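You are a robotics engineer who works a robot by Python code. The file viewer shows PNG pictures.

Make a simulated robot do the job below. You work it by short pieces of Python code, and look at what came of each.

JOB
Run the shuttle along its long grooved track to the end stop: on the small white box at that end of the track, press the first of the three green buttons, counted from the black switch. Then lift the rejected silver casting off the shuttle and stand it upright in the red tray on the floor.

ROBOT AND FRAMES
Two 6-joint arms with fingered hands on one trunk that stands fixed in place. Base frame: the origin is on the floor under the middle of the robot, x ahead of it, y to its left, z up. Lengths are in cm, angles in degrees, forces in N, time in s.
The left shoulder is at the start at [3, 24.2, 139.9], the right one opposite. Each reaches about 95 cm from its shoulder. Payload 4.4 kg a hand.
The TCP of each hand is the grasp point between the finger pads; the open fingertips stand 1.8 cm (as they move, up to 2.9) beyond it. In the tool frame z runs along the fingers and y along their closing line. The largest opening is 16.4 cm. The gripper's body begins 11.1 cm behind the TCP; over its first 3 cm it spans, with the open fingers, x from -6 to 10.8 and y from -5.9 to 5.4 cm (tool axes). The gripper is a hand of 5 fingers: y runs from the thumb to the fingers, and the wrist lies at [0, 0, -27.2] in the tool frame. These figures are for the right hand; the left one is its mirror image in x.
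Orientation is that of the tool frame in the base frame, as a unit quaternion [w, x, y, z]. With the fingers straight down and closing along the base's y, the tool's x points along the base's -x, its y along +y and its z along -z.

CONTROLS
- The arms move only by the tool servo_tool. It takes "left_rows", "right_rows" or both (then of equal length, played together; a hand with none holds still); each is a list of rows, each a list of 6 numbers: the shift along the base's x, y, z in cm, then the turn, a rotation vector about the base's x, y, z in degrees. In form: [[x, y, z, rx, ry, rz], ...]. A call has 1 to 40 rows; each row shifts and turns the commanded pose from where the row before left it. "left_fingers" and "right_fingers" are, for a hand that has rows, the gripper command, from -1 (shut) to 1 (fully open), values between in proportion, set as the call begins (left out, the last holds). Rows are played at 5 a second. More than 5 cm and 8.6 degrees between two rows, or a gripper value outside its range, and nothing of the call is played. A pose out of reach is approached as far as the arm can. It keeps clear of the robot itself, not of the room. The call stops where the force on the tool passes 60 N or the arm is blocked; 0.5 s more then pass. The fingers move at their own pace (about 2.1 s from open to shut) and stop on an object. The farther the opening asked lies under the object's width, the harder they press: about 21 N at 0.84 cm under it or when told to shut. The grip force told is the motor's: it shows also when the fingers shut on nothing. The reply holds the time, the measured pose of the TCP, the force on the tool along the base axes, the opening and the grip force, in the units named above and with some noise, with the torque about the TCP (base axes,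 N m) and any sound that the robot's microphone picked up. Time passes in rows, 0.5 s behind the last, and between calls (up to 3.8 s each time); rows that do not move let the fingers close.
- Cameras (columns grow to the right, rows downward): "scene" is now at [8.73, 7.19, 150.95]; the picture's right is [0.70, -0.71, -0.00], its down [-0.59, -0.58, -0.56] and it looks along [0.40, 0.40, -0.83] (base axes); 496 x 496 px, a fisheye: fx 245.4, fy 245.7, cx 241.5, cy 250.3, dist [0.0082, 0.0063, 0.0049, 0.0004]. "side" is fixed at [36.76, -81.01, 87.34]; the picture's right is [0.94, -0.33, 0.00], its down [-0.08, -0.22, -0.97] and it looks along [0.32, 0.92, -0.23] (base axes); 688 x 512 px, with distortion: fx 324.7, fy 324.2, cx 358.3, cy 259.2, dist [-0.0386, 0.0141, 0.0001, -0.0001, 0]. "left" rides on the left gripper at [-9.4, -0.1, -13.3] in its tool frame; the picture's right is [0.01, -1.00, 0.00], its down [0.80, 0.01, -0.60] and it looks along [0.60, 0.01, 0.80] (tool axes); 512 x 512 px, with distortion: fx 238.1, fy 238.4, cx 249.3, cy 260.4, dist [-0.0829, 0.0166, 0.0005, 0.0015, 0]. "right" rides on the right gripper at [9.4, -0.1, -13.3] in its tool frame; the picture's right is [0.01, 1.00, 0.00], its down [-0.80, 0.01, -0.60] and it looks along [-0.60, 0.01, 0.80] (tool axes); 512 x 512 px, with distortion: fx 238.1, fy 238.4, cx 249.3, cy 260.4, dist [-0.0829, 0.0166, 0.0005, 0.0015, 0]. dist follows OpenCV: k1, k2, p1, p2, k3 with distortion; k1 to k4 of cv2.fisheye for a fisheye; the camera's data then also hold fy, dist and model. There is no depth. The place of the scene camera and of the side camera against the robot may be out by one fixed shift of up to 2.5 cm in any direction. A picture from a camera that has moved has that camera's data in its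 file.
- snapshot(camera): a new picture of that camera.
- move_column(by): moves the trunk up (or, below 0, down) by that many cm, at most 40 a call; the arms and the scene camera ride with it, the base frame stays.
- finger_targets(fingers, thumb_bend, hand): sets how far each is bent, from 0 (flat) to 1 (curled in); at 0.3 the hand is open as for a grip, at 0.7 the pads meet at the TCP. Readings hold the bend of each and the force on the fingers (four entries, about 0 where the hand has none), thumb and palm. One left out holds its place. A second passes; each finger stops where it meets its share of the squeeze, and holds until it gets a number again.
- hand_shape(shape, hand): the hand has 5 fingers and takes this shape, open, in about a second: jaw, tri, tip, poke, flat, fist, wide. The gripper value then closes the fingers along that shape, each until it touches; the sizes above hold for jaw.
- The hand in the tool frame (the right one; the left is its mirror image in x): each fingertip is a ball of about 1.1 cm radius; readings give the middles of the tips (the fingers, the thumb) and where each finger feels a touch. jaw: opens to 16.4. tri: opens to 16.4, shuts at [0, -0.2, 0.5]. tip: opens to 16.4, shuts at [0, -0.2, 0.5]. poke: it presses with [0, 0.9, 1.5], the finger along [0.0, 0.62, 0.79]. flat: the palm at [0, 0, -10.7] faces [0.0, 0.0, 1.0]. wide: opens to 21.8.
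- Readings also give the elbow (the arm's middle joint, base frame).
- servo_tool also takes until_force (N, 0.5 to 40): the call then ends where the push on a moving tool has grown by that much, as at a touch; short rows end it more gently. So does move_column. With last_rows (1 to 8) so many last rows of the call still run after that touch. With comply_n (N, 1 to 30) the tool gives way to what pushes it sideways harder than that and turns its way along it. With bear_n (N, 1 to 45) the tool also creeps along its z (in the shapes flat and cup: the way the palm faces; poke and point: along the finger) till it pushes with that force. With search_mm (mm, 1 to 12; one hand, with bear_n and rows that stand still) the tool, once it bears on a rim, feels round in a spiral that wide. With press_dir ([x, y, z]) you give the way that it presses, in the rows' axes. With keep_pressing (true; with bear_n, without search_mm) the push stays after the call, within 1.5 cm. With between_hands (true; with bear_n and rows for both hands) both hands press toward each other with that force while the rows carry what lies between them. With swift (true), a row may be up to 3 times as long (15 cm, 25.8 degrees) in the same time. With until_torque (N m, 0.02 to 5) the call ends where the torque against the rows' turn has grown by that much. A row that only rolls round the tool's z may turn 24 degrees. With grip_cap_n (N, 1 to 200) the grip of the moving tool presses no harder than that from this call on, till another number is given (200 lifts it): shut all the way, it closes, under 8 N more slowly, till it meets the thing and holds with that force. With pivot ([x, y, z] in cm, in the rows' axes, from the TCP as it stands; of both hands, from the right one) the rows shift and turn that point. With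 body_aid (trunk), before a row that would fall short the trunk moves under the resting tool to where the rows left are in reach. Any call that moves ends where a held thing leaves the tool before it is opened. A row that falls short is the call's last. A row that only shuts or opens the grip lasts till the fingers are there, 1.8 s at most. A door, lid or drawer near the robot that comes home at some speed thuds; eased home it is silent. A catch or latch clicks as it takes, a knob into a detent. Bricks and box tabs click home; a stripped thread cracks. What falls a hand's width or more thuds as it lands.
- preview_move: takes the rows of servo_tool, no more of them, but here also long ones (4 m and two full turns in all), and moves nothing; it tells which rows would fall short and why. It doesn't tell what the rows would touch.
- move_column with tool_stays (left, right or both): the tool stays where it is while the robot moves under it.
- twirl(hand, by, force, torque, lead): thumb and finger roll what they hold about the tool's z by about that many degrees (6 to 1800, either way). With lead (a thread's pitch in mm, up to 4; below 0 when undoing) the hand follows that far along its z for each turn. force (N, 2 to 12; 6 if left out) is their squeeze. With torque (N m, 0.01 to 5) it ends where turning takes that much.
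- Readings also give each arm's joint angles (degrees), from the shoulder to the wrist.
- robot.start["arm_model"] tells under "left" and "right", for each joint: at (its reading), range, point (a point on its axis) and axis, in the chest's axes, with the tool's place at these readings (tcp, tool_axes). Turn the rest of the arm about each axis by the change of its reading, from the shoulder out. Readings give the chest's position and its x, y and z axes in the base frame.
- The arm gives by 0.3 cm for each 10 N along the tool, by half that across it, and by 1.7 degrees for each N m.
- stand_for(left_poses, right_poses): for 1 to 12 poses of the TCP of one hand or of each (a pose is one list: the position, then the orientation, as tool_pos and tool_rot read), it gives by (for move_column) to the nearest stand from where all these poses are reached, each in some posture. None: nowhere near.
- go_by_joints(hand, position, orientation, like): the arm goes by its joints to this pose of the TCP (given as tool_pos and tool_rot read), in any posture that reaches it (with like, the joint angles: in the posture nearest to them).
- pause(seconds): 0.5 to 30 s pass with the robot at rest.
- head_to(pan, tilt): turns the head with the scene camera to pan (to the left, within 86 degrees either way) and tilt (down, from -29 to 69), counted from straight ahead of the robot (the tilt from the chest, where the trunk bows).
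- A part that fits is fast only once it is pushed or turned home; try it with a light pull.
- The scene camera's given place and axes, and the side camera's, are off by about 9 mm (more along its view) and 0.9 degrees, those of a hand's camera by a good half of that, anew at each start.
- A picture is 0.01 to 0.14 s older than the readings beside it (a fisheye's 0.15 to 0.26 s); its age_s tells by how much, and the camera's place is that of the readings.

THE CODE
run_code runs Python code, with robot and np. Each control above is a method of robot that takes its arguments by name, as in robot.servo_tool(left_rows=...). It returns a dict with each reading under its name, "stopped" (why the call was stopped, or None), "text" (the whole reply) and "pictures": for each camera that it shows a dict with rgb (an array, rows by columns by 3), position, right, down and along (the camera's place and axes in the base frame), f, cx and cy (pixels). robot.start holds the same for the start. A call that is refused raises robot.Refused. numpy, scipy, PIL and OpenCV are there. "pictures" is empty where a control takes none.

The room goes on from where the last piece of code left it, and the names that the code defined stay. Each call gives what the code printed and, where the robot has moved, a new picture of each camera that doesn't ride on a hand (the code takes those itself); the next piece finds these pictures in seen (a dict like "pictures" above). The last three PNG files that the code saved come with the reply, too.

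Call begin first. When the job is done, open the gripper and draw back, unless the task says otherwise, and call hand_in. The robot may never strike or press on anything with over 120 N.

Request:
begin()

```text
The code runs in /workdir/runs/start0.
t: 0.0
left_tool_pos: [45.74, 53.49, 116.08]
left_tool_rot: [0.0, 0.001, 1.0, -0.001]
left_ft_force: [-0.1, -0.1, -0.2]
left_ft_torque: [0.0, 0.01, 0.03]
left_gripper_width: 16.39
left_finger_force: 0.0
left_shape: jaw
left_bend: [0.3, 0.3]
left_finger forces: [0.1, 0.0, 0.0, 0.0, 0.1, 0.0]
left_fingertips: [[-4.32, 9.31, 0.5], [-1.44, 9.26, 0.57], [1.4, 9.28, 0.57], [4.33, 9.28, 0.6], [-0.03, -9.63, 0.22]]
left_joint angles: [25.1, 69.9, 0.0, 94.1, -106.8, 114.6, -77.9]
left_elbow: [14.68, 56.28, 130.74]
right_tool_pos: [64.33, 2.67, 103.24]
right_tool_rot: [0.0, 0.001, 1.0, -0.001]
right_ft_force: [0.1, 0.2, 0.3]
right_ft_torque: [0.0, -0.01, -0.03]
right_gripper_width: 16.38
right_finger_force: 0.1
right_shape: jaw
right_bend: [0.3, 0.3]
right_finger forces: [0.1, 0.0, 0.0, 0.1, 0.0, 0.1]
right_fingertips: [[4.35, 9.24, 0.67], [1.44, 9.27, 0.68], [-1.39, 9.31, 0.66], [-4.26, 9.26, 0.7], [-0.04, -9.65, 0.36]]
right_joint angles: [65.7, -9.6, 0.0, 42.5, 5.1, -103.0, -64.3]
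right_elbow: [34.28, -11.63, 126.4]
trunk travel left (down, up): [-64.9, 9.3]
chest position: [0.89, 0.52, 139.64]
chest axes: [[1.0, 0.0, -0.0085], [0.0, 1.0, -0.0043], [0.0085, 0.0043, 1.0]]
head pan, tilt: [44.5, 55.3]
at 0 s; pictures: scene, side
```

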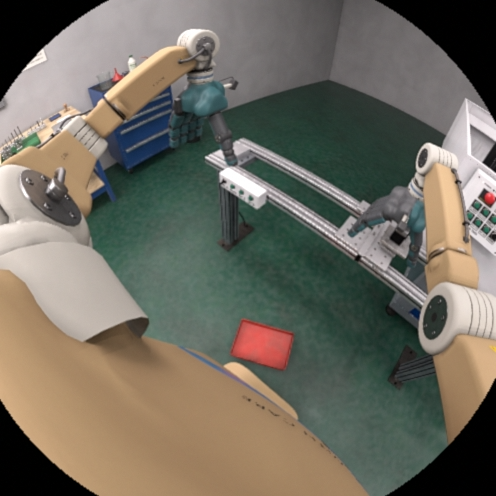

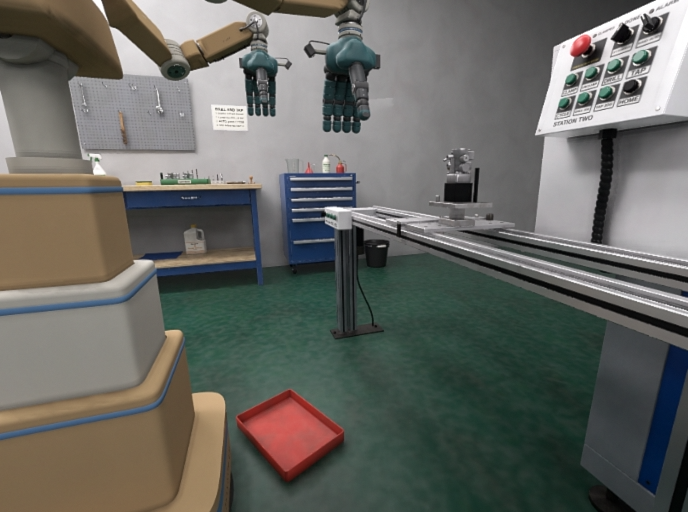

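```python
import numpy as np, cv2, json
from PIL import Image
print(robot.start.keys())
for k,v in robot.start.items():
    if k not in ('pictures',): print(k, v)
for c,p in robot.start['pictures'].items():
    print(c,{k:v for k,v in p.items() if k!='rgb'})
r=robot.snapshot(camera='left'); L=r['pictures']['left']
r=robot.snapshot(camera='right'); R=r['pictures']['right']
print({k:v for k,v in L.items() if k!='rgb'})
def save(p,name,scale=2,crop=None):
    a=p['rgb'] if isinstance(p,dict) else p
    if crop is not None:
        x0,y0,x1,y1=crop; a=a[y0:y1,x0:x1]
    a=cv2.resize(np.ascontiguousarray(a),None,fx=scale,fy=scale,interpolation=cv2.INTER_CUBIC)
    Image.fromarray(a).save(name)
save(L,'l.png');save(R,'r.png');save(robot.start['pictures']['scene'],'s.png')
```

```text
dict_keys(['stopped', 'text', 't', 'left_tool_pos', 'left_tool_rot', 'left_ft_force', 'left_ft_torque', 'left_gripper_width', 'left_finger_force', 'left_shape', 'left_bend', 'left_finger forces', 'left_fingertips', 'left_joint angles', 'left_elbow', 'right_tool_pos', 'right_tool_rot', 'right_ft_force', 'right_ft_torque', 'right_gripper_width', 'right_finger_force', 'right_shape', 'right_bend', 'right_finger forces', 'right_fingertips', 'right_joint angles', 'right_elbow', 'trunk travel left (down, up)', 'chest position', 'chest axes', 'head pan, tilt', 'pictures', 'arm_model'])
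stopped None
text t: 0.0
left_tool_pos: [45.74, 53.49, 116.08]
left_tool_rot: [0.0, 0.001, 1.0, -0.001]
left_ft_force: [-0.1, -0.1, -0.2]
left_ft_torque: [0.0, 0.01, 0.03]
left_gripper_width: 16.39
left_finger_force: 0.0
left_shape: jaw
left_bend: [0.3, 0.3]
left_finger forces: [0.1, 0.0, 0.0, 0.0, 0.1, 0.0]
left_fingertips: [[-4.32, 9.31, 0.5], [-1.44, 9.26, 0.57], [1.4, 9.28, 0.57], [4.33, 9.28, 0.6], [-0.03, -9.63, 0.22]]
left_joint angles: [25.1, 69.9, 0.0, 94.1, -106.8, 114.6, -77.9]
left_elbow: [14.68, 56.28, 130.74]
right_tool_pos: [64.33, 2.67, 103.24]
right_tool_rot: [0.0, 0.001, 1.0, -0.001]
right_ft_force: [0.1, 0.2, 0.3]
right_ft_torque: [0.0, -0.01, -0.03]
right_gripper_width: 16.38
right_finger_force: 0.1
right_shape: jaw
right_bend: [0.3, 0.3]
right_finger forces: [0.1, 0.0, 0.0, 0.1, 0.0, 0.1]
right_fingertips: [[4.35, 9.24, 0.67], [1.44, 9.27, 0.68], [-1.39, 9.31, 0.66], [-4.26, 9.26, 0.7], [-0.04, -9.65, 0.36]]
right_joint angles: [65.7, -9.6, 0.0, 42.5, 5.1, -103.0, -64.3]
right_elbow: [34.28, -11.63, 126.4]
trunk travel left (down, up): [-64.9, 9.3]
chest position: [0.89, 0.52, 139.64]
chest axes: [[1.0, 0.0, -0.0085], [0.0, 1.0, -0.0043], [0.0085, 0.0043, 1.0]]
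head pan, tilt: [44.5, 55.3]
t 0.0
left_tool_pos [45.74, 53.49, 116.08]
left_tool_rot [0.0, 0.001, 1.0, -0.001]
left_ft_force [-0.1, -0.1, -0.2]
left_ft_torque [0.0, 0.01, 0.03]
left_gripper_width 16.39
left_finger_force 0.0
left_shape jaw
left_bend [0.3, 0.3]
left_finger forces [0.1, 0.0, 0.0, 0.0, 0.1, 0.0]
left_fingertips [[-4.32, 9.31, 0.5], [-1.44, 9.26, 0.57], [1.4, 9.28, 0.57], [4.33, 9.28, 0.6], [-0.03, -9.63, 0.22]]
left_joint angles [25.1, 69.9, 0.0, 94.1, -106.8, 114.6, -77.9]
left_elbow [14.68, 56.28, 130.74]
right_tool_pos [64.33, 2.67, 103.24]
right_tool_rot [0.0, 0.001, 1.0, -0.001]
right_ft_force [0.1, 0.2, 0.3]
right_ft_torque [0.0, -0.01, -0.03]
right_gripper_width 16.38
right_finger_force 0.1
right_shape jaw
right_bend [0.3, 0.3]
right_finger forces [0.1, 0.0, 0.0, 0.1, 0.0, 0.1]
right_fingertips [[4.35, 9.24, 0.67], [1.44, 9.27, 0.68], [-1.39, 9.31, 0.66], [-4.26, 9.26, 0.7], [-0.04, -9.65, 0.36]]
right_joint angles [65.7, -9.6, 0.0, 42.5, 5.1, -103.0, -64.3]
right_elbow [34.28, -11.63, 126.4]
trunk travel left (down, up) [-64.9, 9.3]
chest position [0.89, 0.52, 139.64]
chest axes [[1.0, 0.0, -0.0085], [0.0, 1.0, -0.0043], [0.0085, 0.0043, 1.0]]
head pan, tilt [44.5, 55.3]
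arm_model {'left': {'at': [25.08, 69.95, 0.0, 94.15, -106.77, 114.61, -77.92], 'range': [[-66.0, 170.0], [-23.0, 147.0], [0.0, 0.0], [2.0, 144.0], [-164.0, 164.0], [-115.0, 115.0], [-172.0, 172.0]], 'point': [[1.06, 16.44, 0.19], [1.96, 23.58, 0.41], [4.7, 33.38, -2.58], [13.88, 55.85, -8.32], [24.09, 56.64, -4.6], [43.67, 52.35, 4.94], [43.76, 52.38, -0.56]], 'axis': [[0.002, -0.9541, -0.2996], [0.903, -0.127, 0.4105], [0.0, 0.0, 0.0], [0.3433, -0.3613, -0.867], [-0.8819, 0.1935, -0.4298], [0.2102, 0.9776, 0.0086], [-0.0162, -0.0053, 0.9999]], 'slides': [False, False, False, False, False, False, False], 'tcp': [44.11, 52.5, -22.26], 'tool_axes': [[-0.9999, 0.0011, -0.0162], [0.001, 1.0, 0.0053], [0.0162, 0.0053, -0.9999]]}, 'right': {'at': [65.74, -9.6, 0.0, 42.47, 5.1, -102.95, -64.33], 'range': [[-66.0, 170.0], [-23.0, 147.0], [0.0, 0.0], [2.0, 144.0], [-164.0, 164.0], [-115.0, 115.0], [-172.0, 172.0]], 'point': [[1.06, -17.64, 0.04], [2.99, -24.47, 1.22], [11.66, -21.03, -3.84], [33.14, -12.19, -12.94], [43.07, -7.75, -13.42], [62.51, 1.54, -8.12], [62.59, 1.58, -13.62]], 'axis': [[-0.0019, -0.9566, 0.2914], [-0.405, -0.2657, -0.8749], [0.0, 0.0, 0.0], [0.4103, -0.9079, 0.0858], [0.8762, 0.4186, 0.2391], [0.4312, -0.9023, -0.0005], [0.0136, 0.0071, -0.9999]], 'slides': [False, False, False, False, False, False, False], 'tcp': [62.88, 1.74, -35.31], 'tool_axes': [[-0.9999, 0.0023, -0.0136], [0.0022, 1.0, 0.0071], [0.0136, 0.0071, -0.9999]]}}
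scene {'position': array([  8.73,   7.19, 150.95]), 'right': array([ 0.7008, -0.7134, -0.0016]), 'down': array([-0.5903, -0.5786, -0.5628]), 'along': array([ 0.4006,  0.3953, -0.8266]), 'f': 245.4, 'cx': 241.5, 'cy': 250.3, 'fy': 245.7, 'dist': array([0.0082, 0.0063, 0.0049, 0.0004]), 'model': 'fisheye', 'age_s': 0.224}
right {'position': array([ 54.93,   2.65, 116.62]), 'right': array([-0.0104,  1.    , -0.0014]), 'down': array([0.8014, 0.0093, 0.598 ]), 'along': array([ 0.598 ,  0.0051, -0.8014]), 'f': 238.1, 'cx': 249.3, 'cy': 260.4, 'fy': 238.4, 'dist': array([-0.0829,  0.0166,  0.0005,  0.0015,  0.    ]), 'model': 'radial', 'age_s': 0.096}
left {'position': array([ 54.88,  53.36, 129.35]), 'right': array([-0.013 , -0.9999,  0.004 ]), 'down': array([-0.8009,  0.0128,  0.5987]), 'along': array([-0.5986,  0.0045, -0.801 ]), 'f': 238.1, 'cx': 249.3, 'cy': 260.4, 'fy': 238.4, 'dist': array([-0.0829,  0.0166,  0.0005,  0.0015,  0.    ]), 'model': 'radial', 'age_s': 0.075}
side {'position': array([ 36.76, -81.01,  87.34]), 'right': array([ 0.9441, -0.3296,  0.    ]), 'down': array([-0.0759, -0.2175, -0.9731]), 'along': array([ 0.3208,  0.9187, -0.2303]), 'f': 324.7, 'cx': 358.3, 'cy': 259.2, 'fy': 324.2, 'dist': array([-0.0386,  0.0141,  0.0001, -0.0001,  0.    ]), 'model': 'radial', 'age_s': 0.08}
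{'position': array([ 54.88,  53.36, 129.35]), 'right': array([-0.013 , -0.9999,  0.004 ]), 'down': array([-0.8009,  0.0128,  0.5987]), 'along': array([-0.5986,  0.0045, -0.801 ]), 'f': 238.1, 'cx': 249.3, 'cy': 260.4, 'fy': 238.4, 'dist': array([-0.0829,  0.0166,  0.0005,  0.0015,  0.    ]), 'model': 'radial', 'age_s': 0.075}
at 0 s; pictures: l.png, r.png, s.png
```

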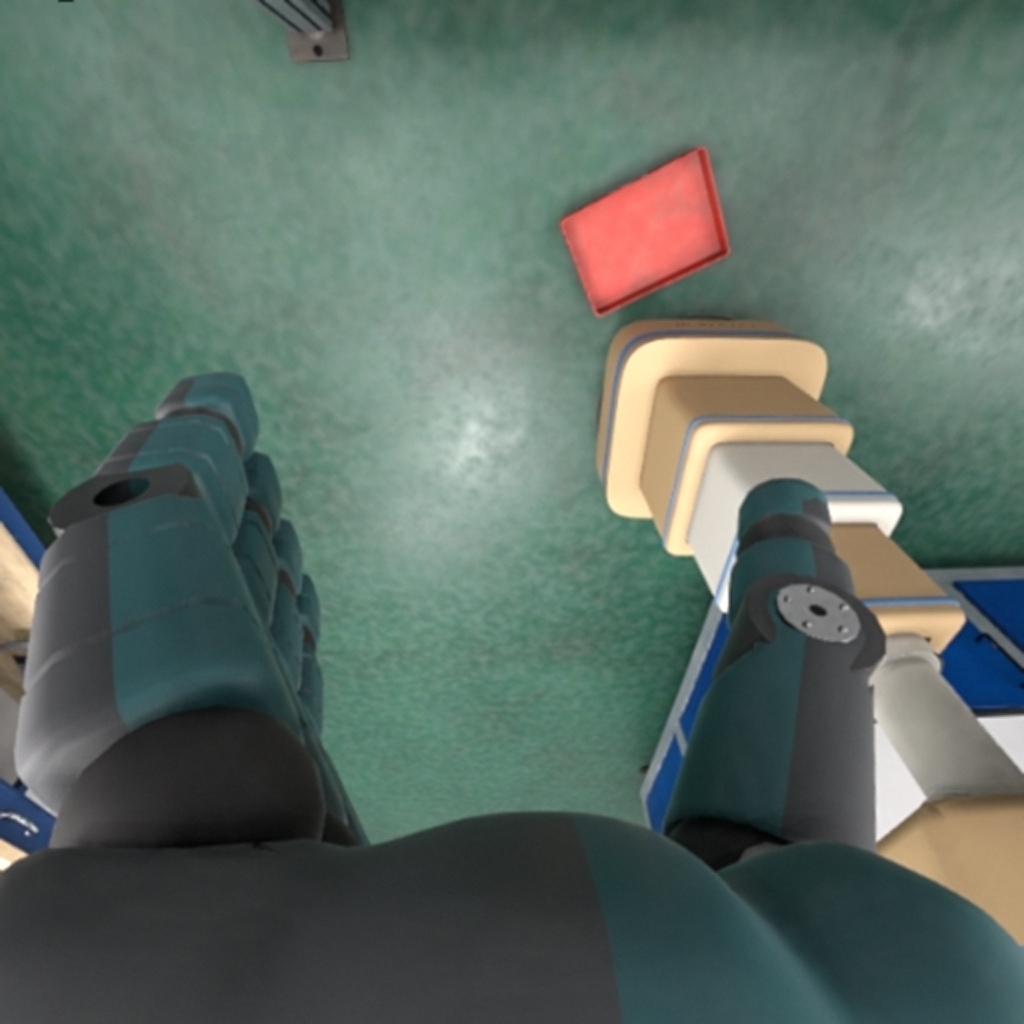

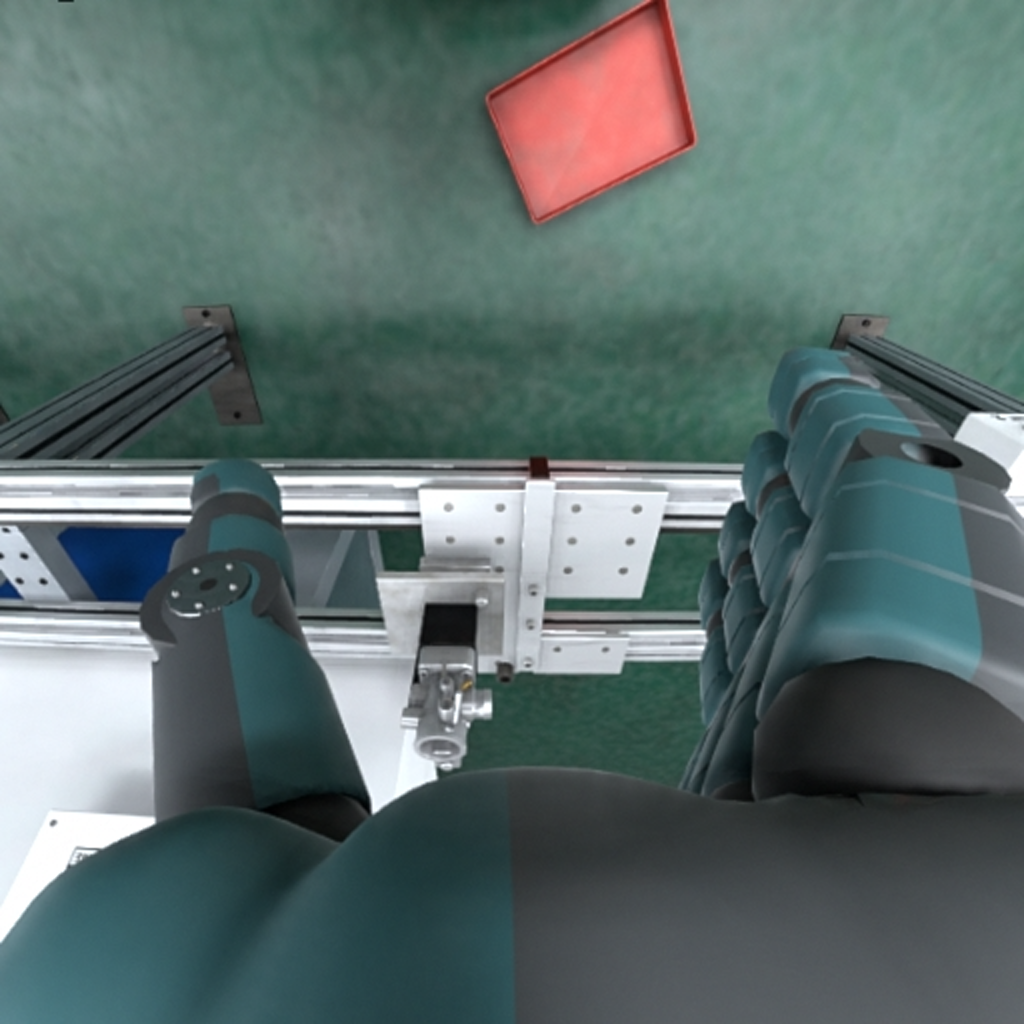

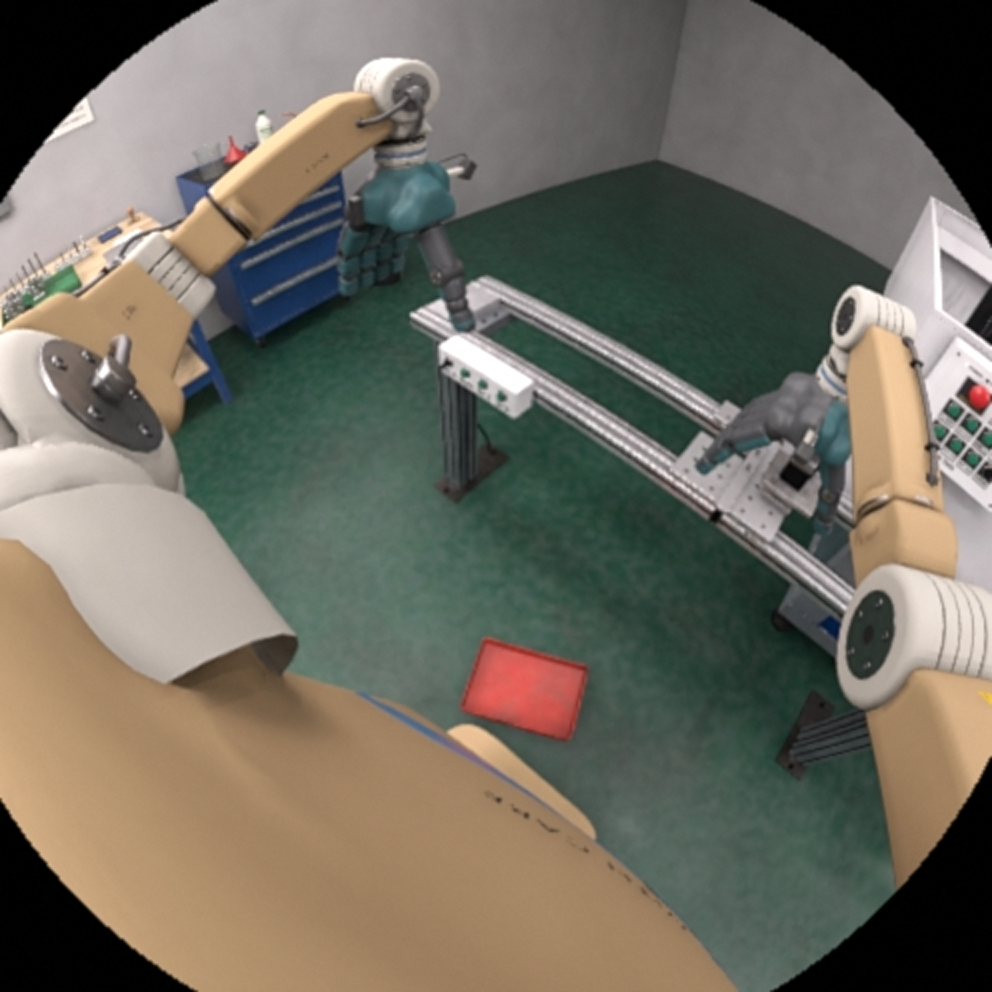

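```python
from scipy.spatial.transform import Rotation as Rot
def Kof(p): return np.array([[p['f'],0,p['cx']],[0,p.get('fy',p['f']),p['cy']],[0,0,1.]])
def Rof(p):
    M=np.array([p['right'],p['down'],p['along']],float); U,S,Vt=np.linalg.svd(M); return U@Vt
def ray(p,u,v):
    pt=np.array([[[u,v]]],float)
    if p.get('model')=='fisheye': n=cv2.fisheye.undistortPoints(pt,Kof(p),np.array(p['dist'],float))
    else: n=cv2.undistortPointsIter(pt,Kof(p),np.array(p['dist'],float),None,None,(cv2.TERM_CRITERIA_COUNT,50,1e-9)) if hasattr(cv2,'undistortPointsIter') else cv2.undistortPoints(pt,Kof(p),np.array(p['dist'],float))
    d=Rof(p).T@np.array([n[0,0,0],n[0,0,1],1.]); return np.array(p['position'],float),d/np.linalg.norm(d)
def proj(p,X):
    X=np.atleast_2d(np.array(X,float)); c=(X-np.array(p['position']))@Rof(p).T
    if p.get('model')=='fisheye': q,_=cv2.fisheye.projectPoints(c.reshape(-1,1,3),np.zeros(3),np.zeros(3),Kof(p),np.array(p['dist'],float))
    else: q,_=cv2.projectPoints(c.reshape(-1,1,3),np.zeros(3),np.zeros(3),Kof(p),np.array(p['dist'],float))
    return q.reshape(-1,2)
def tri(obs):
    A=np.zeros((3,3));b=np.zeros(3);rs=[]
    for p,u,v in obs:
        o,d=ray(p,u,v);M=np.eye(3)-np.outer(d,d);A+=M;b+=M@o;rs.append((o,d,M))
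    X=np.linalg.solve(A,b); return X.round(2),[round(float(np.linalg.norm(M@(X-o))),2) for o,d,M in rs]
def onplane(p,u,v,val,ax=2):
    o,d=ray(p,u,v); return (o+d*(val-o[ax])/d[ax]).round(2)
def zoom(p,name,crop,scale,grid=10):
    x0,y0,x1,y1=crop
    a=cv2.resize(np.ascontiguousarray(p['rgb'][y0:y1,x0:x1]),None,fx=scale,fy=scale,interpolation=cv2.INTER_CUBIC)
    a=a.copy()
    for x in range((x0//grid+1)*grid,x1,grid):
        X=int((x-x0+.5)*scale); cv2.line(a,(X,0),(X,8),(255,255,0),1); cv2.putText(a,str(x),(X-12,20),0,.35,(255,255,0),1)
    for y in range((y0//grid+1)*grid,y1,grid):
        Y=int((y-y0+.5)*scale); cv2.line(a,(0,Y),(8,Y),(255,255,0),1); cv2.putText(a,str(y),(10,Y+4),0,.35,(255,255,0),1)
    Image.fromarray(a).save(name)
S0=robot.start['pictures']['scene']; D0=robot.start['pictures']['side']
zoom(S0,'a.png',(195,130,295,230),9)
zoom(D0,'b.png',(310,130,530,260),5)
zoom(R,'c.png',(170,215,350,395),5)
for uv in [(486/2,98/2),(535/2,222/2),(697/2,146/2)]: print(onplane(R,*uv,3))
for uv in [(560/2,220/2),(597/2,317/2),(730/2,253/2),(706/2,148/2)]: print(onplane(L,*uv,3))
for uv in [(237,417),(290,390),(344,430),(287,473)]: print(onplane(D0,*uv,3))
```

```text
[41.66 -0.12  3.  ]
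[62.36 10.05  3.  ]
[48.17 40.97  3.  ]
[46.69 38.88  3.  ]
[24.8  28.21  3.  ]
[40.06 -2.62  3.  ]
[60.98  7.75  3.  ]
[27.99 30.2   3.  ]
[48.87 40.3   3.  ]
[63.64 11.18  3.  ]
[42.44 -0.07  3.  ]
at 0 s; pictures: a.png, b.png, c.png
```

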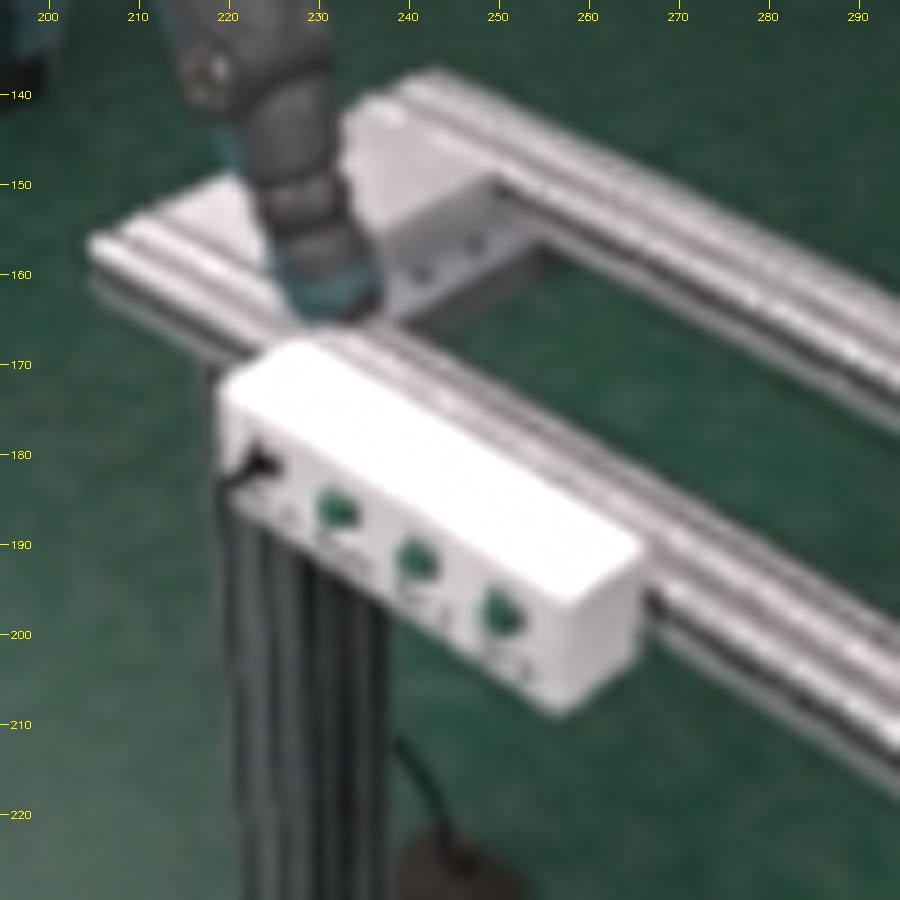

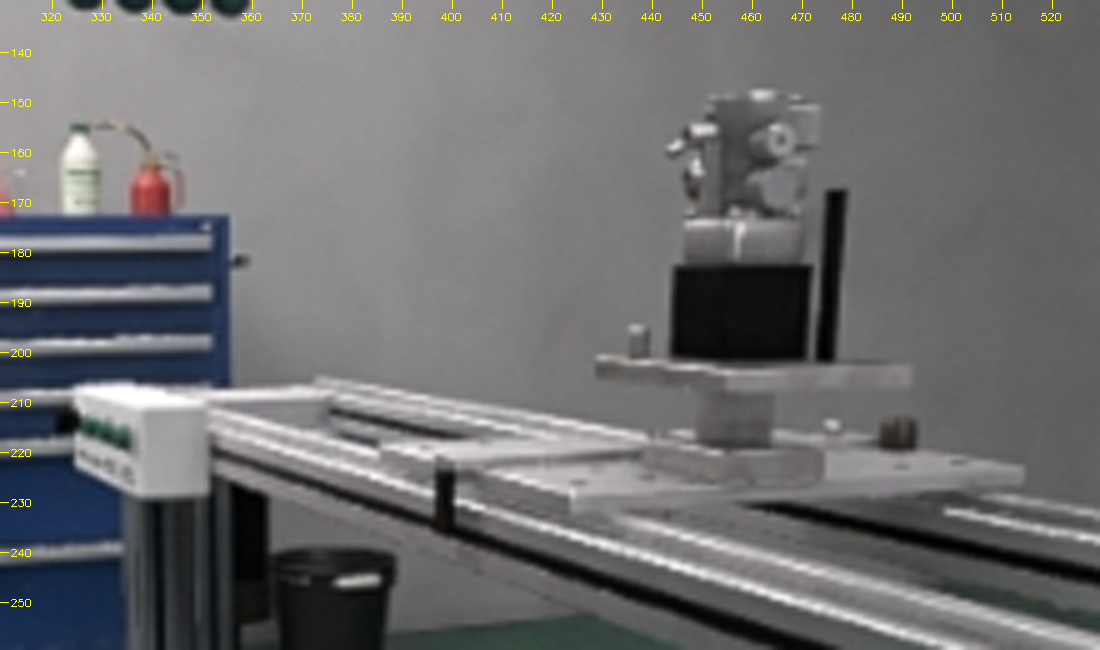

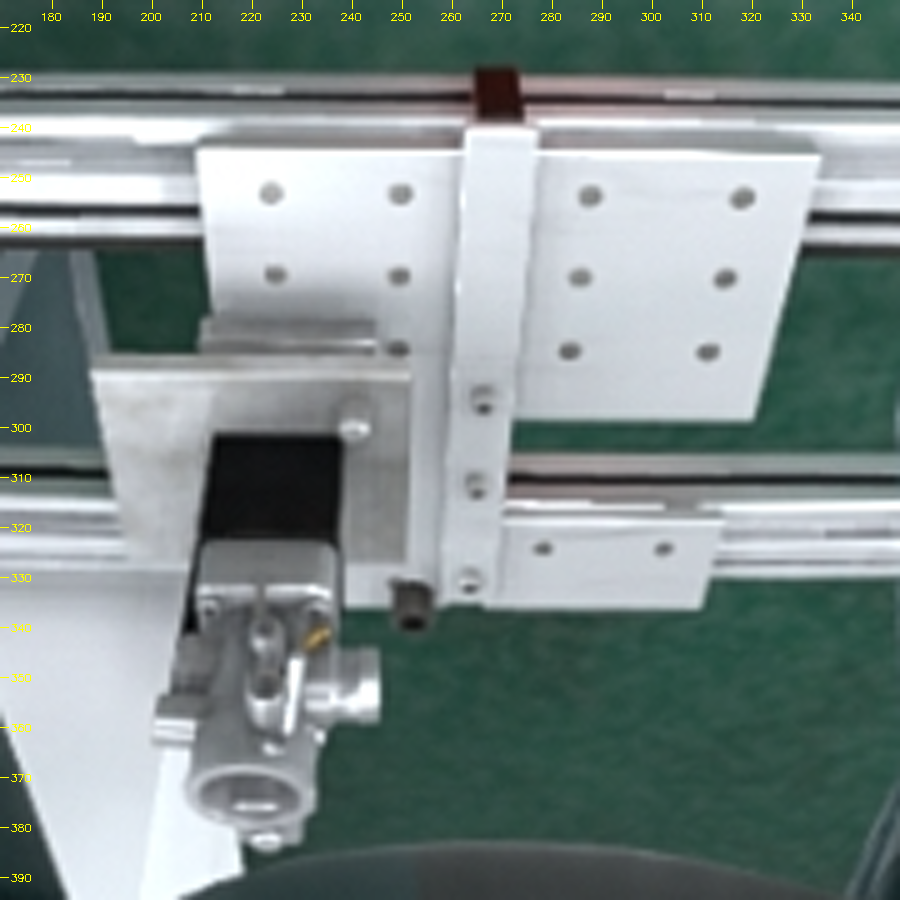

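```python
print('box tfr',tri([(S0,257.5,196.5),(D0,337.5,210.5)]))
print('box bfr',tri([(S0,257,209),(D0,337,228.5)]))
print('box tbr',tri([(S0,266,190),(D0,351,209.5)]))
print('box tfl',tri([(S0,219,172.5),(D0,325,207)]))
for a,b in [((232,186),(327.5,215)),((241,191.5),(330,216)),((250.3,197.8),(333,217))]:
    print('btn',tri([(S0,*a),(D0,*b)]))
print('black blk top front -y',tri([(R,210,322.5),(D0,457,182)]))
print('plate corner',tri([(R,209,244.5),(D0,425,226.5)]))
print('plate corner +y',tri([(R,333.5,245.5),(D0,386,218)]))
print('upper plate corner',tri([(R,188,288.5),(D0,455,203)]))
print('pin',tri([(R,240.5,300),(D0,437.5,195)]))
print('casting top',tri([(R,220,373),(D0,460,150)]))
r=robot.head_to(pan=10,tilt=45); S1=robot.snapshot(camera='scene')['pictures']['scene']
save(S1,'s.png')
```

```text
box tfr (array([74.45, 59.76, 74.18]), [1.88, 1.88])
box bfr (array([74.08, 59.38, 66.27]), [1.76, 1.76])
box tbr (array([80.72, 59.85, 74.33]), [2.0, 2.0])
box tfl (array([74.92, 86.53, 73.78]), [2.15, 2.15])
btn (array([73.98, 76.38, 70.76]), [1.8, 1.8])
btn (array([73.79, 70.04, 70.95]), [1.62, 1.62])
btn (array([73.57, 63.63, 71.1 ]), [1.62, 1.62])
black blk top front -y (array([91.76, -4.61, 87.48]), [0.13, 0.13])
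plate corner (array([81.73, -5.5 , 75.79]), [0.26, 0.26])
plate corner +y (array([81.85, 20.31, 75.49]), [0.26, 0.26])
upper plate corner (array([88.03, -9.43, 82.14]), [0.18, 0.18])
pin (array([89.45,  1.14, 83.77]), [0.2, 0.2])
casting top (array([94.09, -1.98, 96.23]), [0.01, 0.01])
at 1 s; pictures: scene, side, s.png
```

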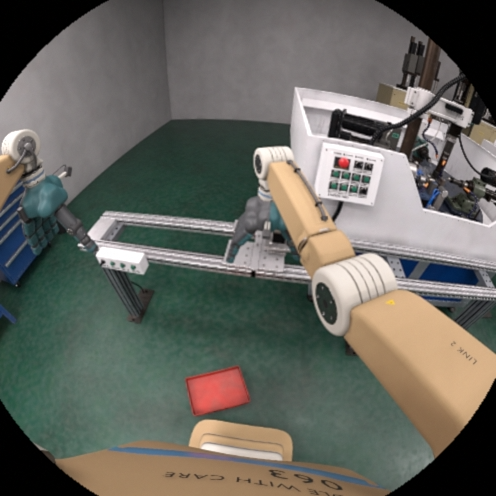

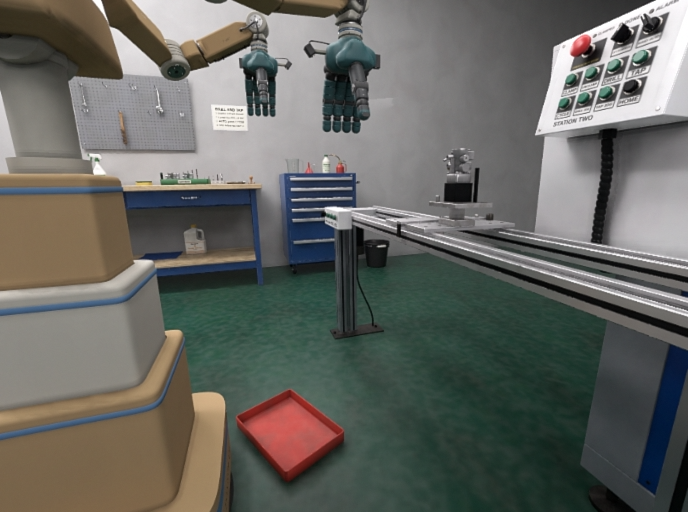

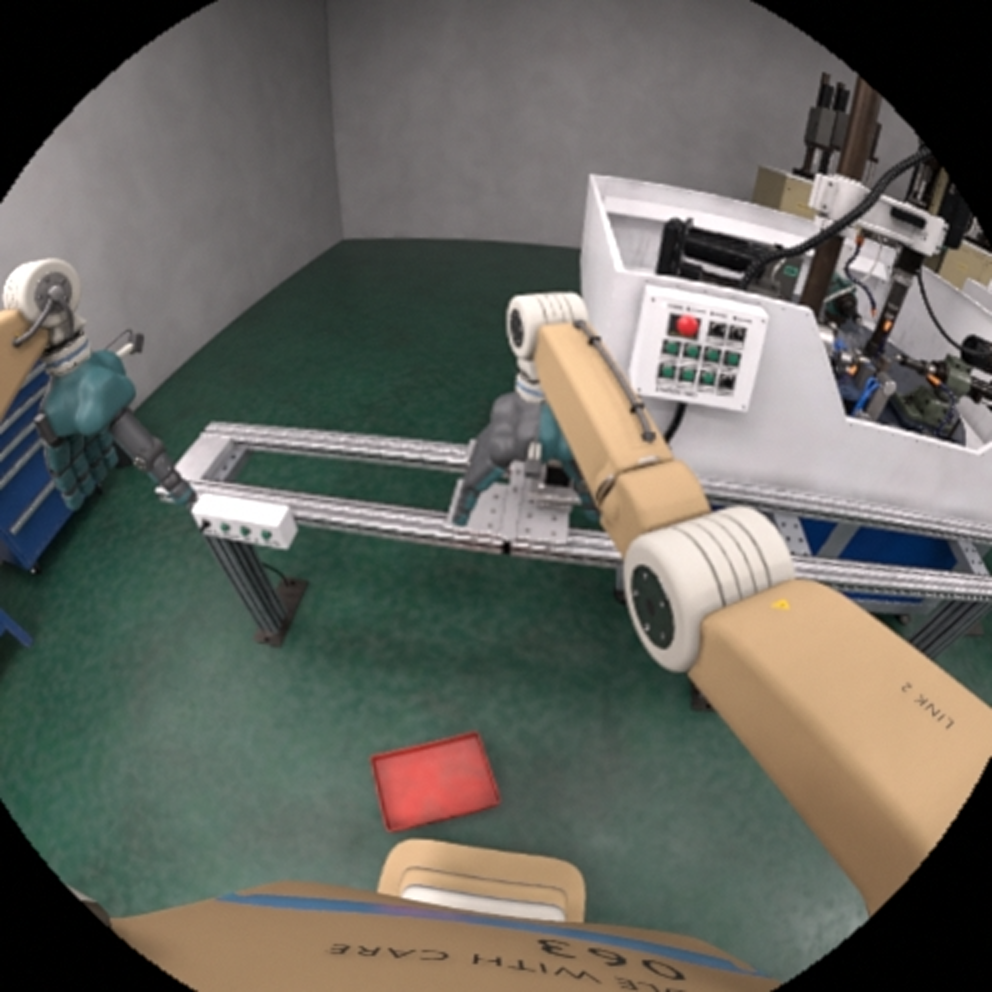

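```python
def Q(M):
    q=Rot.from_matrix(M).as_quat(); return [float(q[3]),float(q[0]),float(q[1]),float(q[2])]
def Mq(q): return Rot.from_quat([q[1],q[2],q[3],q[0]]).as_matrix()
def frame(z,y):
    z=np.array(z,float);z/=np.linalg.norm(z);y=np.array(y,float);y=y-z*(y@z);y/=np.linalg.norm(y);return np.column_stack([np.cross(y,z),y,z])
def dirv(az,el): 
    a,e=np.radians(az),np.radians(el); return np.array([np.cos(a)*np.cos(e),np.sin(a)*np.cos(e),np.sin(e)])
def sf(pos,M,hand='left'):
    try:
        r=robot.stand_for(**{hand+'_poses':[list(map(float,pos))+Q(M)]}); return r.get('text')
    except robot.Refused as e: return 'REF '+str(e)
print(robot.stand_for(left_poses=[[72,76,71]+Q(frame([.79,0,-.62],[.62,0,.79]))]))
for y in (55,65,75):
  for el in (0,-20,-45,-70,-90):
    for s in (1,-1):
        az=20
        print(y,el,s,sf([94,y,92],frame(dirv(az,el),s*dirv(az+90,0))))
for el in (0,-20,-45,-60,-70,-90):
    for s in (1,-1):
        az=0
        print('tray',el,s,sf([45,20,6],frame(dirv(az,el),s*dirv(az+90,0))))
```

```text
{'stopped': None, 'text': 'by: -60.0', 'by': -60.0, 'pictures': {}}
55 0 1 by: -60.0
55 0 -1 by: -60.0
55 -20 1 by: None
55 -20 -1 by: None
55 -45 1 by: None
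55 -45 -1 by: None
55 -70 1 by: None
55 -70 -1 by: None
55 -90 1 by: None
55 -90 -1 by: None
65 0 1 by: None
65 0 -1 by: None
65 -20 1 by: None
65 -20 -1 by: None
65 -45 1 by: None
65 -45 -1 by: None
65 -70 1 by: None
65 -70 -1 by: None
65 -90 1 by: None
65 -90 -1 by: None
75 0 1 by: None
75 0 -1 by: None
75 -20 1 by: None
75 -20 -1 by: None
75 -45 1 by: None
75 -45 -1 by: None
75 -70 1 by: None
75 -70 -1 by: None
75 -90 1 by: None
75 -90 -1 by: None
tray 0 1 by: None
tray 0 -1 by: None
tray -20 1 by: None
tray -20 -1 by: None
tray -45 1 by: None
tray -45 -1 by: None
tray -60 1 by: None
tray -60 -1 by: None
tray -70 1 by: -50.0
tray -70 -1 by: -50.0
tray -90 1 by: None
tray -90 -1 by: None
at 1 s; pictures: scene, side
```

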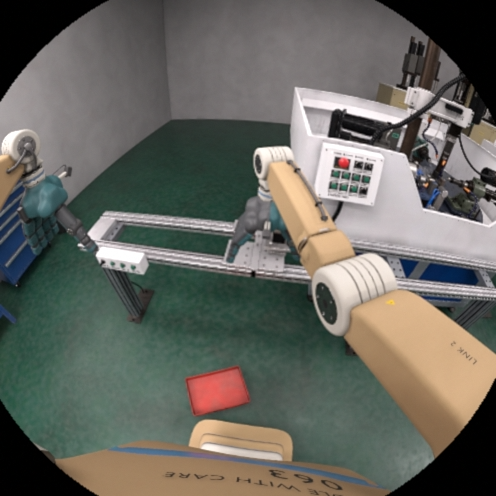

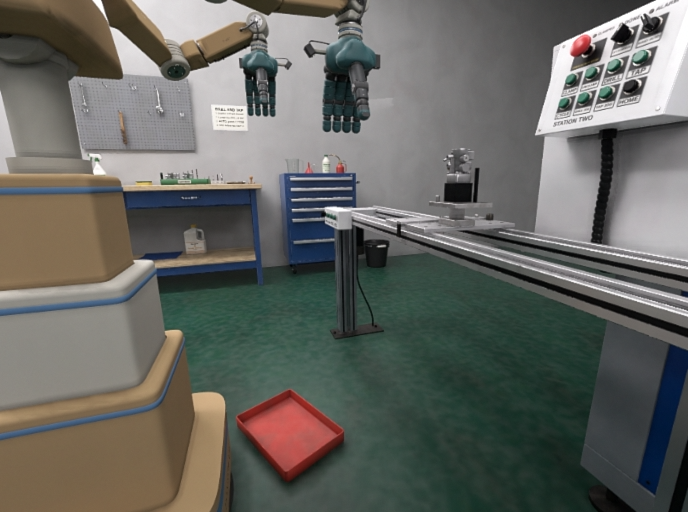

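```python
state={}
def upd(r):
    for k,v in r.items():
        if k not in('pictures','text'): state[k]=v
    return r
def rd(): return upd(robot.pause(seconds=0.5))
def show(r,hand='left'):
    print('t',r.get('t'),'stopped',r['stopped'],'pos',r[hand+'_tool_pos'],'rot',r[hand+'_tool_rot'],'F',r[hand+'_ft_force'],'T',r[hand+'_ft_torque'],'w',r[hand+'_gripper_width'],'g',r[hand+'_finger_force'])
    print('   q',r[hand+'_joint angles'],'elbow',r[hand+'_elbow'],'chest',r['chest position'],r['chest axes'][0],'travel',r['trunk travel left (down, up)'])
    for l in r['text'].split('\n'):
        if 'sound' in l.lower() or 'short' in l.lower() or 'heard' in l.lower(): print('   !!',l)
def rows_to(hand,pos,M=None,step=3.,astep=6.,p0=None,M0=None):
    p0=np.array(state[hand+'_tool_pos']) if p0 is None else np.array(p0,float)
    M0=Mq(state[hand+'_tool_rot']) if M0 is None else M0
    d=np.array(pos,float)-p0
    rv=np.zeros(3) if M is None else np.degrees(Rot.from_matrix(M@M0.T).as_rotvec())
    n=max(1,int(np.ceil(np.linalg.norm(d)/step)),int(np.ceil(np.linalg.norm(rv)/astep)))
    return [list(map(float,np.r_[d/n,rv/n]))]*n
rd()
rows=rows_to('right',[42,-35,112])
print(robot.preview_move(right_rows=rows)['text'])
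r=upd(robot.servo_tool(right_rows=rows));show(r,'right')
r=upd(robot.move_column(by=-25));print(r['text'])
```

```text
right hand would fall short: row 3, 4, 5, 6, 7, 8, 9, 10, 11, 12, 13, 14, 15 (row 3: joint 5 at its end (1 is at the shoulder); short by 2.0 cm and 0.0 degrees; no clear posture reaches the last pose from here; it does with the tool turned by [15.0, 0.0, 0.0] degrees about the base axes; with body_aid the robot looks for a place from which the rows are in reach)
right fingertips at the last pose, as now bent (base frame): [[37.4, -25.9, 111.4], [40.3, -25.9, 111.4], [43.1, -25.9, 111.4], [46.0, -25.9, 111.4], [41.6, -44.8, 111.7]]
t 3.1 stopped None pos [60.76, -3.28, 104.63] rot [0.0, 0.001, 1.0, -0.001] F [-0.6, 0.5, 1.1] T [0.0, -0.01, 0.02] w 16.38 g 0.0
   q [53.7, -7.9, 0.0, 66.5, 1.8, -116.5, -69.1] elbow [31.36, -14.72, 120.27] chest [0.89, 0.51, 139.64] [1.0, -0.0001, -0.0085] travel [-64.9, 9.3]
   !! right hand out of reach, approached as far as the arm can: row 3 (row 3: joint 5 at its end (1 is at the shoulder); short by 1.9 cm and 0.0 degrees)
t: 6.7
left_tool_pos: [45.53, 53.45, 91.15]
left_tool_rot: [0.0, 0.001, 1.0, -0.002]
left_ft_force: [0.2, 0.3, -0.2]
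left_ft_torque: [-0.01, 0.01, -0.03]
left_gripper_width: 16.39
left_finger_force: 0.1
left_shape: jaw
left_bend: [0.3, 0.3]
left_finger forces: [0.0, 0.0, 0.0, 0.1, 0.0, 0.0]
left_fingertips: [[-4.32, 9.31, 0.5], [-1.44, 9.26, 0.57], [1.4, 9.28, 0.57], [4.33, 9.28, 0.6], [-0.03, -9.63, 0.22]]
left_joint angles: [23.8, 75.4, 0.0, 96.5, -101.3, 110.5, -76.1]
left_elbow: [14.34, 57.59, 107.89]
right_tool_pos: [60.26, -3.3, 76.69]
right_tool_rot: [-0.024, 0.002, 1.0, 0.0]
right_ft_force: [-0.2, -0.6, -0.4]
right_ft_torque: [-0.04, 0.02, 0.0]
right_gripper_width: 16.38
right_finger_force: 0.1
right_shape: jaw
right_bend: [0.3, 0.3]
right_finger forces: [0.0, 0.0, 0.1, 0.1, 0.0, 0.0]
right_fingertips: [[4.35, 9.24, 0.67], [1.44, 9.27, 0.68], [-1.39, 9.31, 0.66], [-4.26, 9.26, 0.7], [-0.04, -9.65, 0.36]]
right_joint angles: [54.0, -7.8, 0.0, 66.8, 1.9, -116.4, -69.0]
right_elbow: [31.67, -14.5, 93.64]
trunk travel left (down, up): [-39.9, 34.3]
chest position: [2.15, 0.47, 114.59]
chest axes: [[0.998, -0.0002, -0.0625], [0.0, 1.0, -0.0038], [0.0625, 0.0038, 0.998]]
head pan, tilt: [10.0, 44.9]
at 7 s; pictures: scene, side
```

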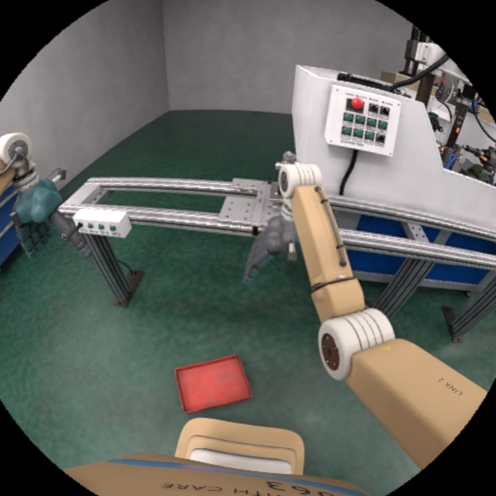

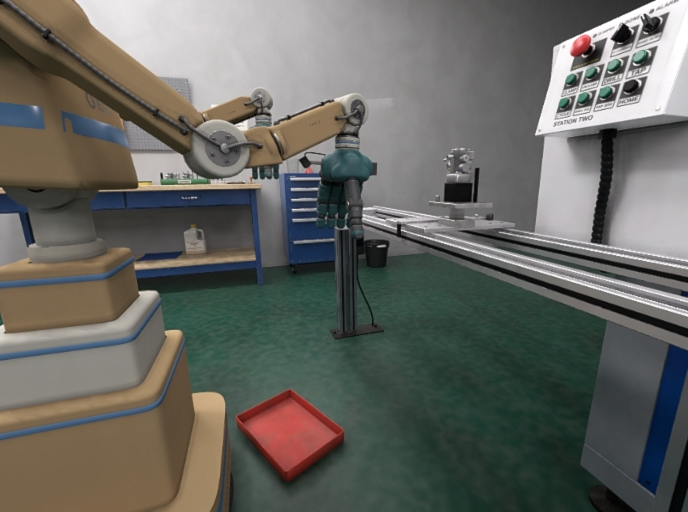

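```python
from scipy.optimize import least_squares
AM=robot.start['arm_model']
def chest(st=None):
    st=st or state
    A=np.array(st['chest axes']).T; U,S,Vt=np.linalg.svd(A); return np.array(st['chest position'],float),U@Vt
def fk(hand,q,ch=None,pts=False):
    m=AM[hand]; c,A=ch if ch is not None else chest()
    Rr=np.eye(3);t=np.zeros(3);P=[]
    for i in range(7):
        p=np.array(m['point'][i]);P.append(c+A@(Rr@p+t))
        ax=np.array(m['axis'][i])
        if np.linalg.norm(ax)<.5: continue
        Ri=Rot.from_rotvec(ax/np.linalg.norm(ax)*np.radians(q[i]-m['at'][i])).as_matrix()
        t=t+Rr@(p-Ri@p);Rr=Rr@Ri
    T=np.array(m['tool_axes']).T;U,S,Vt=np.linalg.svd(T);T=U@Vt
    pos=c+A@(Rr@np.array(m['tcp'])+t);M=A@Rr@T
    return (pos,M,np.array(P)) if pts else (pos,M)
for h in('left','right'):
    p,M=fk(h,state[h+'_joint angles']);print(p,np.round(Q(M),3),state[h+'_tool_pos'])
IDX=[0,1,3,4,5,6]
def ik(hand,pos,M,q0,ch=None,margin=2):
    rg=np.array(AM[hand]['range'])[IDX];lo=rg[:,0]+margin;hi=rg[:,1]-margin
    ch=ch if ch is not None else chest()
    def f(x):
        q=np.zeros(7);q[IDX]=x;p,Mm=fk(hand,q,ch)
        return np.r_[p-pos,30*Rot.from_matrix(Mm@M.T).as_rotvec()]
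    s=least_squares(f,np.clip(np.array(q0,float)[IDX],lo+.01,hi-.01),bounds=(lo,hi),max_nfev=60)
    q=np.zeros(7);q[IDX]=s.x;return q.round(1),float(np.linalg.norm(s.fun))
def iks(hand,pos,M,ch=None,n=14):
    rg=np.array(AM[hand]['range']);out=[];rs=np.random.RandomState(0)
    for i in range(n):
        q,e=ik(hand,np.array(pos,float),M,rs.uniform(rg[:,0],rg[:,1]+1e-9),ch)
        if e<.1 and not any(np.abs(q-o).max()<3 for o in out): out.append(q)
    return out
for q in ([0,10,0,10,0,0,0],[0,15,0,90,0,0,0],[-20,20,0,100,0,0,0],[-30,25,0,120,0,-20,0]):
    p,M,P=fk('right',q,pts=True);print(q,p.round(1),M[:,2].round(2),M[:,1].round(2),P[3].round(1),P[5].round(1))
    p,M,P=fk('left',q,pts=True);print('  L',p.round(1),M[:,2].round(2),M[:,1].round(2),P[3].round(1),P[5].round(1))
```

```text
[44.78874923 52.92801688 91.89106659] [0.003 0.001 1.    0.   ] [45.53, 53.45, 91.15]
[59.57924038 -3.77430595 77.35113907] [-0.019  0.001  1.     0.003] [60.26, -3.3, 76.69]
[0, 10, 0, 10, 0, 0, 0] [  8.4 -40.8  20.8] [ 0.12 -0.17 -0.98] [0.99 0.03 0.12] [  4.3 -30.5  79.7] [  5.2 -36.2  47.4]
  L [ 8.4 40.6 20.8] [ 0.12  0.17 -0.98] [ 0.99 -0.03  0.12] [ 4.4 30.3 79.7] [ 5.2 36.  47.4]
[0, 15, 0, 90, 0, 0, 0] [ 63.9 -34.3  74. ] [ 1.   -0.   -0.06] [0.05 0.26 0.96] [  4.4 -33.5  80.3] [ 36.8 -34.3  75.6]
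  L [64.  34.1 74.1] [ 1.   -0.   -0.06] [ 0.05 -0.26  0.96] [ 4.4 33.3 80.4] [36.8 34.1 75.6]
[-20, 20, 0, 100, 0, 0, 0] [ 49.1 -39.7  67. ] [ 0.97 -0.04 -0.22] [0.22 0.34 0.91] [ -8.5 -36.1  83.1] [ 22.6 -38.5  73. ]
  L [49.1 39.5 67. ] [ 0.97  0.04 -0.22] [ 0.22 -0.34  0.91] [-8.5 35.9 83.2] [22.6 38.3 73.1]
[-30, 25, 0, 120, 0, -20, 0] [ 43.  -39.6  70.9] [ 0.92 -0.08 -0.39] [0.38 0.4  0.83] [-14.3 -38.3  86.8] [ 18.  -37.5  81.4]
  L [43.1 39.4 70.9] [ 0.92  0.08 -0.39] [ 0.38 -0.4   0.83] [-14.3  38.1  86.8] [18.1 37.2 81.4]
at 7 s; pictures: none, as the robot has not moved
```

```python
_fk=fk
OFF=np.array([0.68,0.5,-0.66])
def fk(hand,q,ch=None,pts=False):
    c,A=ch if ch is not None else chest()
    return _fk(hand,q,(c+A@OFF,A),pts)
def jrows(hand,qs,step=3.,astep=6.,verbose=False):
    q0=np.array(state[hand+'_joint angles'],float);rows=[];pp,Mp=fk(hand,q0);path=[]
    for q1 in qs:
        q1=np.array(q1,float);n=1
        while True:
            tr=[fk(hand,q0+(q1-q0)*k/n,pts=True) for k in range(n+1)]
            rr=[np.r_[b[0]-a[0],np.degrees(Rot.from_matrix(b[1]@a[1].T).as_rotvec())] for a,b in zip(tr,tr[1:])]
            if max(np.linalg.norm(x[:3]) for x in rr)<=step and max(np.linalg.norm(x[3:]) for x in rr)<=astep:break
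            n+=1
        rows+=[list(map(float,x)) for x in rr];path+=tr[1:];q0=q1
    if verbose:
        for p,M,P in path[::3]+path[-1:]: print('  tcp',p.round(0),'z',M[:,2].round(2),'y',M[:,1].round(2),'elb',P[3].round(0),'wr',P[5].round(0))
    return rows
rows=jrows('right',[[0,35,0,110,2,-50,-40]],verbose=True);print(len(rows))
print(robot.preview_move(right_rows=rows)['text'])
```

```text
tcp [61. -6. 75.] z [ 0.01  0.01 -1.  ] y [0.06 1.   0.01] elb [ 32. -16.  92.] wr [ 61.  -6. 103.]
  tcp [ 64. -13.  72.] z [ 0.16 -0.   -0.99] y [0.23 0.97 0.04] elb [ 30. -20.  89.] wr [ 60. -13.  99.]
  tcp [ 66. -21.  70.] z [ 0.31 -0.05 -0.95] y [0.35 0.93 0.06] elb [ 27. -25.  86.] wr [ 58. -20.  96.]
  tcp [ 67. -29.  69.] z [ 0.44 -0.13 -0.89] y [0.44 0.89 0.09] elb [ 23. -29.  84.] wr [ 55. -25.  93.]
  tcp [ 66. -36.  70.] z [ 0.56 -0.21 -0.8 ] y [0.49 0.86 0.12] elb [ 19. -33.  83.] wr [ 51. -30.  91.]
  tcp [ 64. -41.  71.] z [ 0.67 -0.27 -0.7 ] y [0.49 0.86 0.15] elb [ 15. -37.  83.] wr [ 46. -34.  90.]
  tcp [ 62. -45.  74.] z [ 0.76 -0.29 -0.58] y [0.46 0.87 0.17] elb [ 10. -41.  83.] wr [ 42. -37.  90.]
  tcp [ 60. -47.  77.] z [ 0.84 -0.26 -0.47] y [0.39 0.9  0.18] elb [  5. -44.  85.] wr [ 37. -39.  90.]
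  tcp [ 60. -47.  77.] z [ 0.84 -0.26 -0.47] y [0.39 0.9  0.18] elb [  5. -44.  85.] wr [ 37. -39.  90.]
22
every row is in reach
right fingertips at the last pose, as now bent (base frame): [[62.7, -37.1, 74.7], [63.8, -38.1, 77.2], [64.9, -39.0, 79.6], [66.0, -40.0, 82.1], [56.7, -55.6, 75.2]]
at 7 s; pictures: scene, side
```

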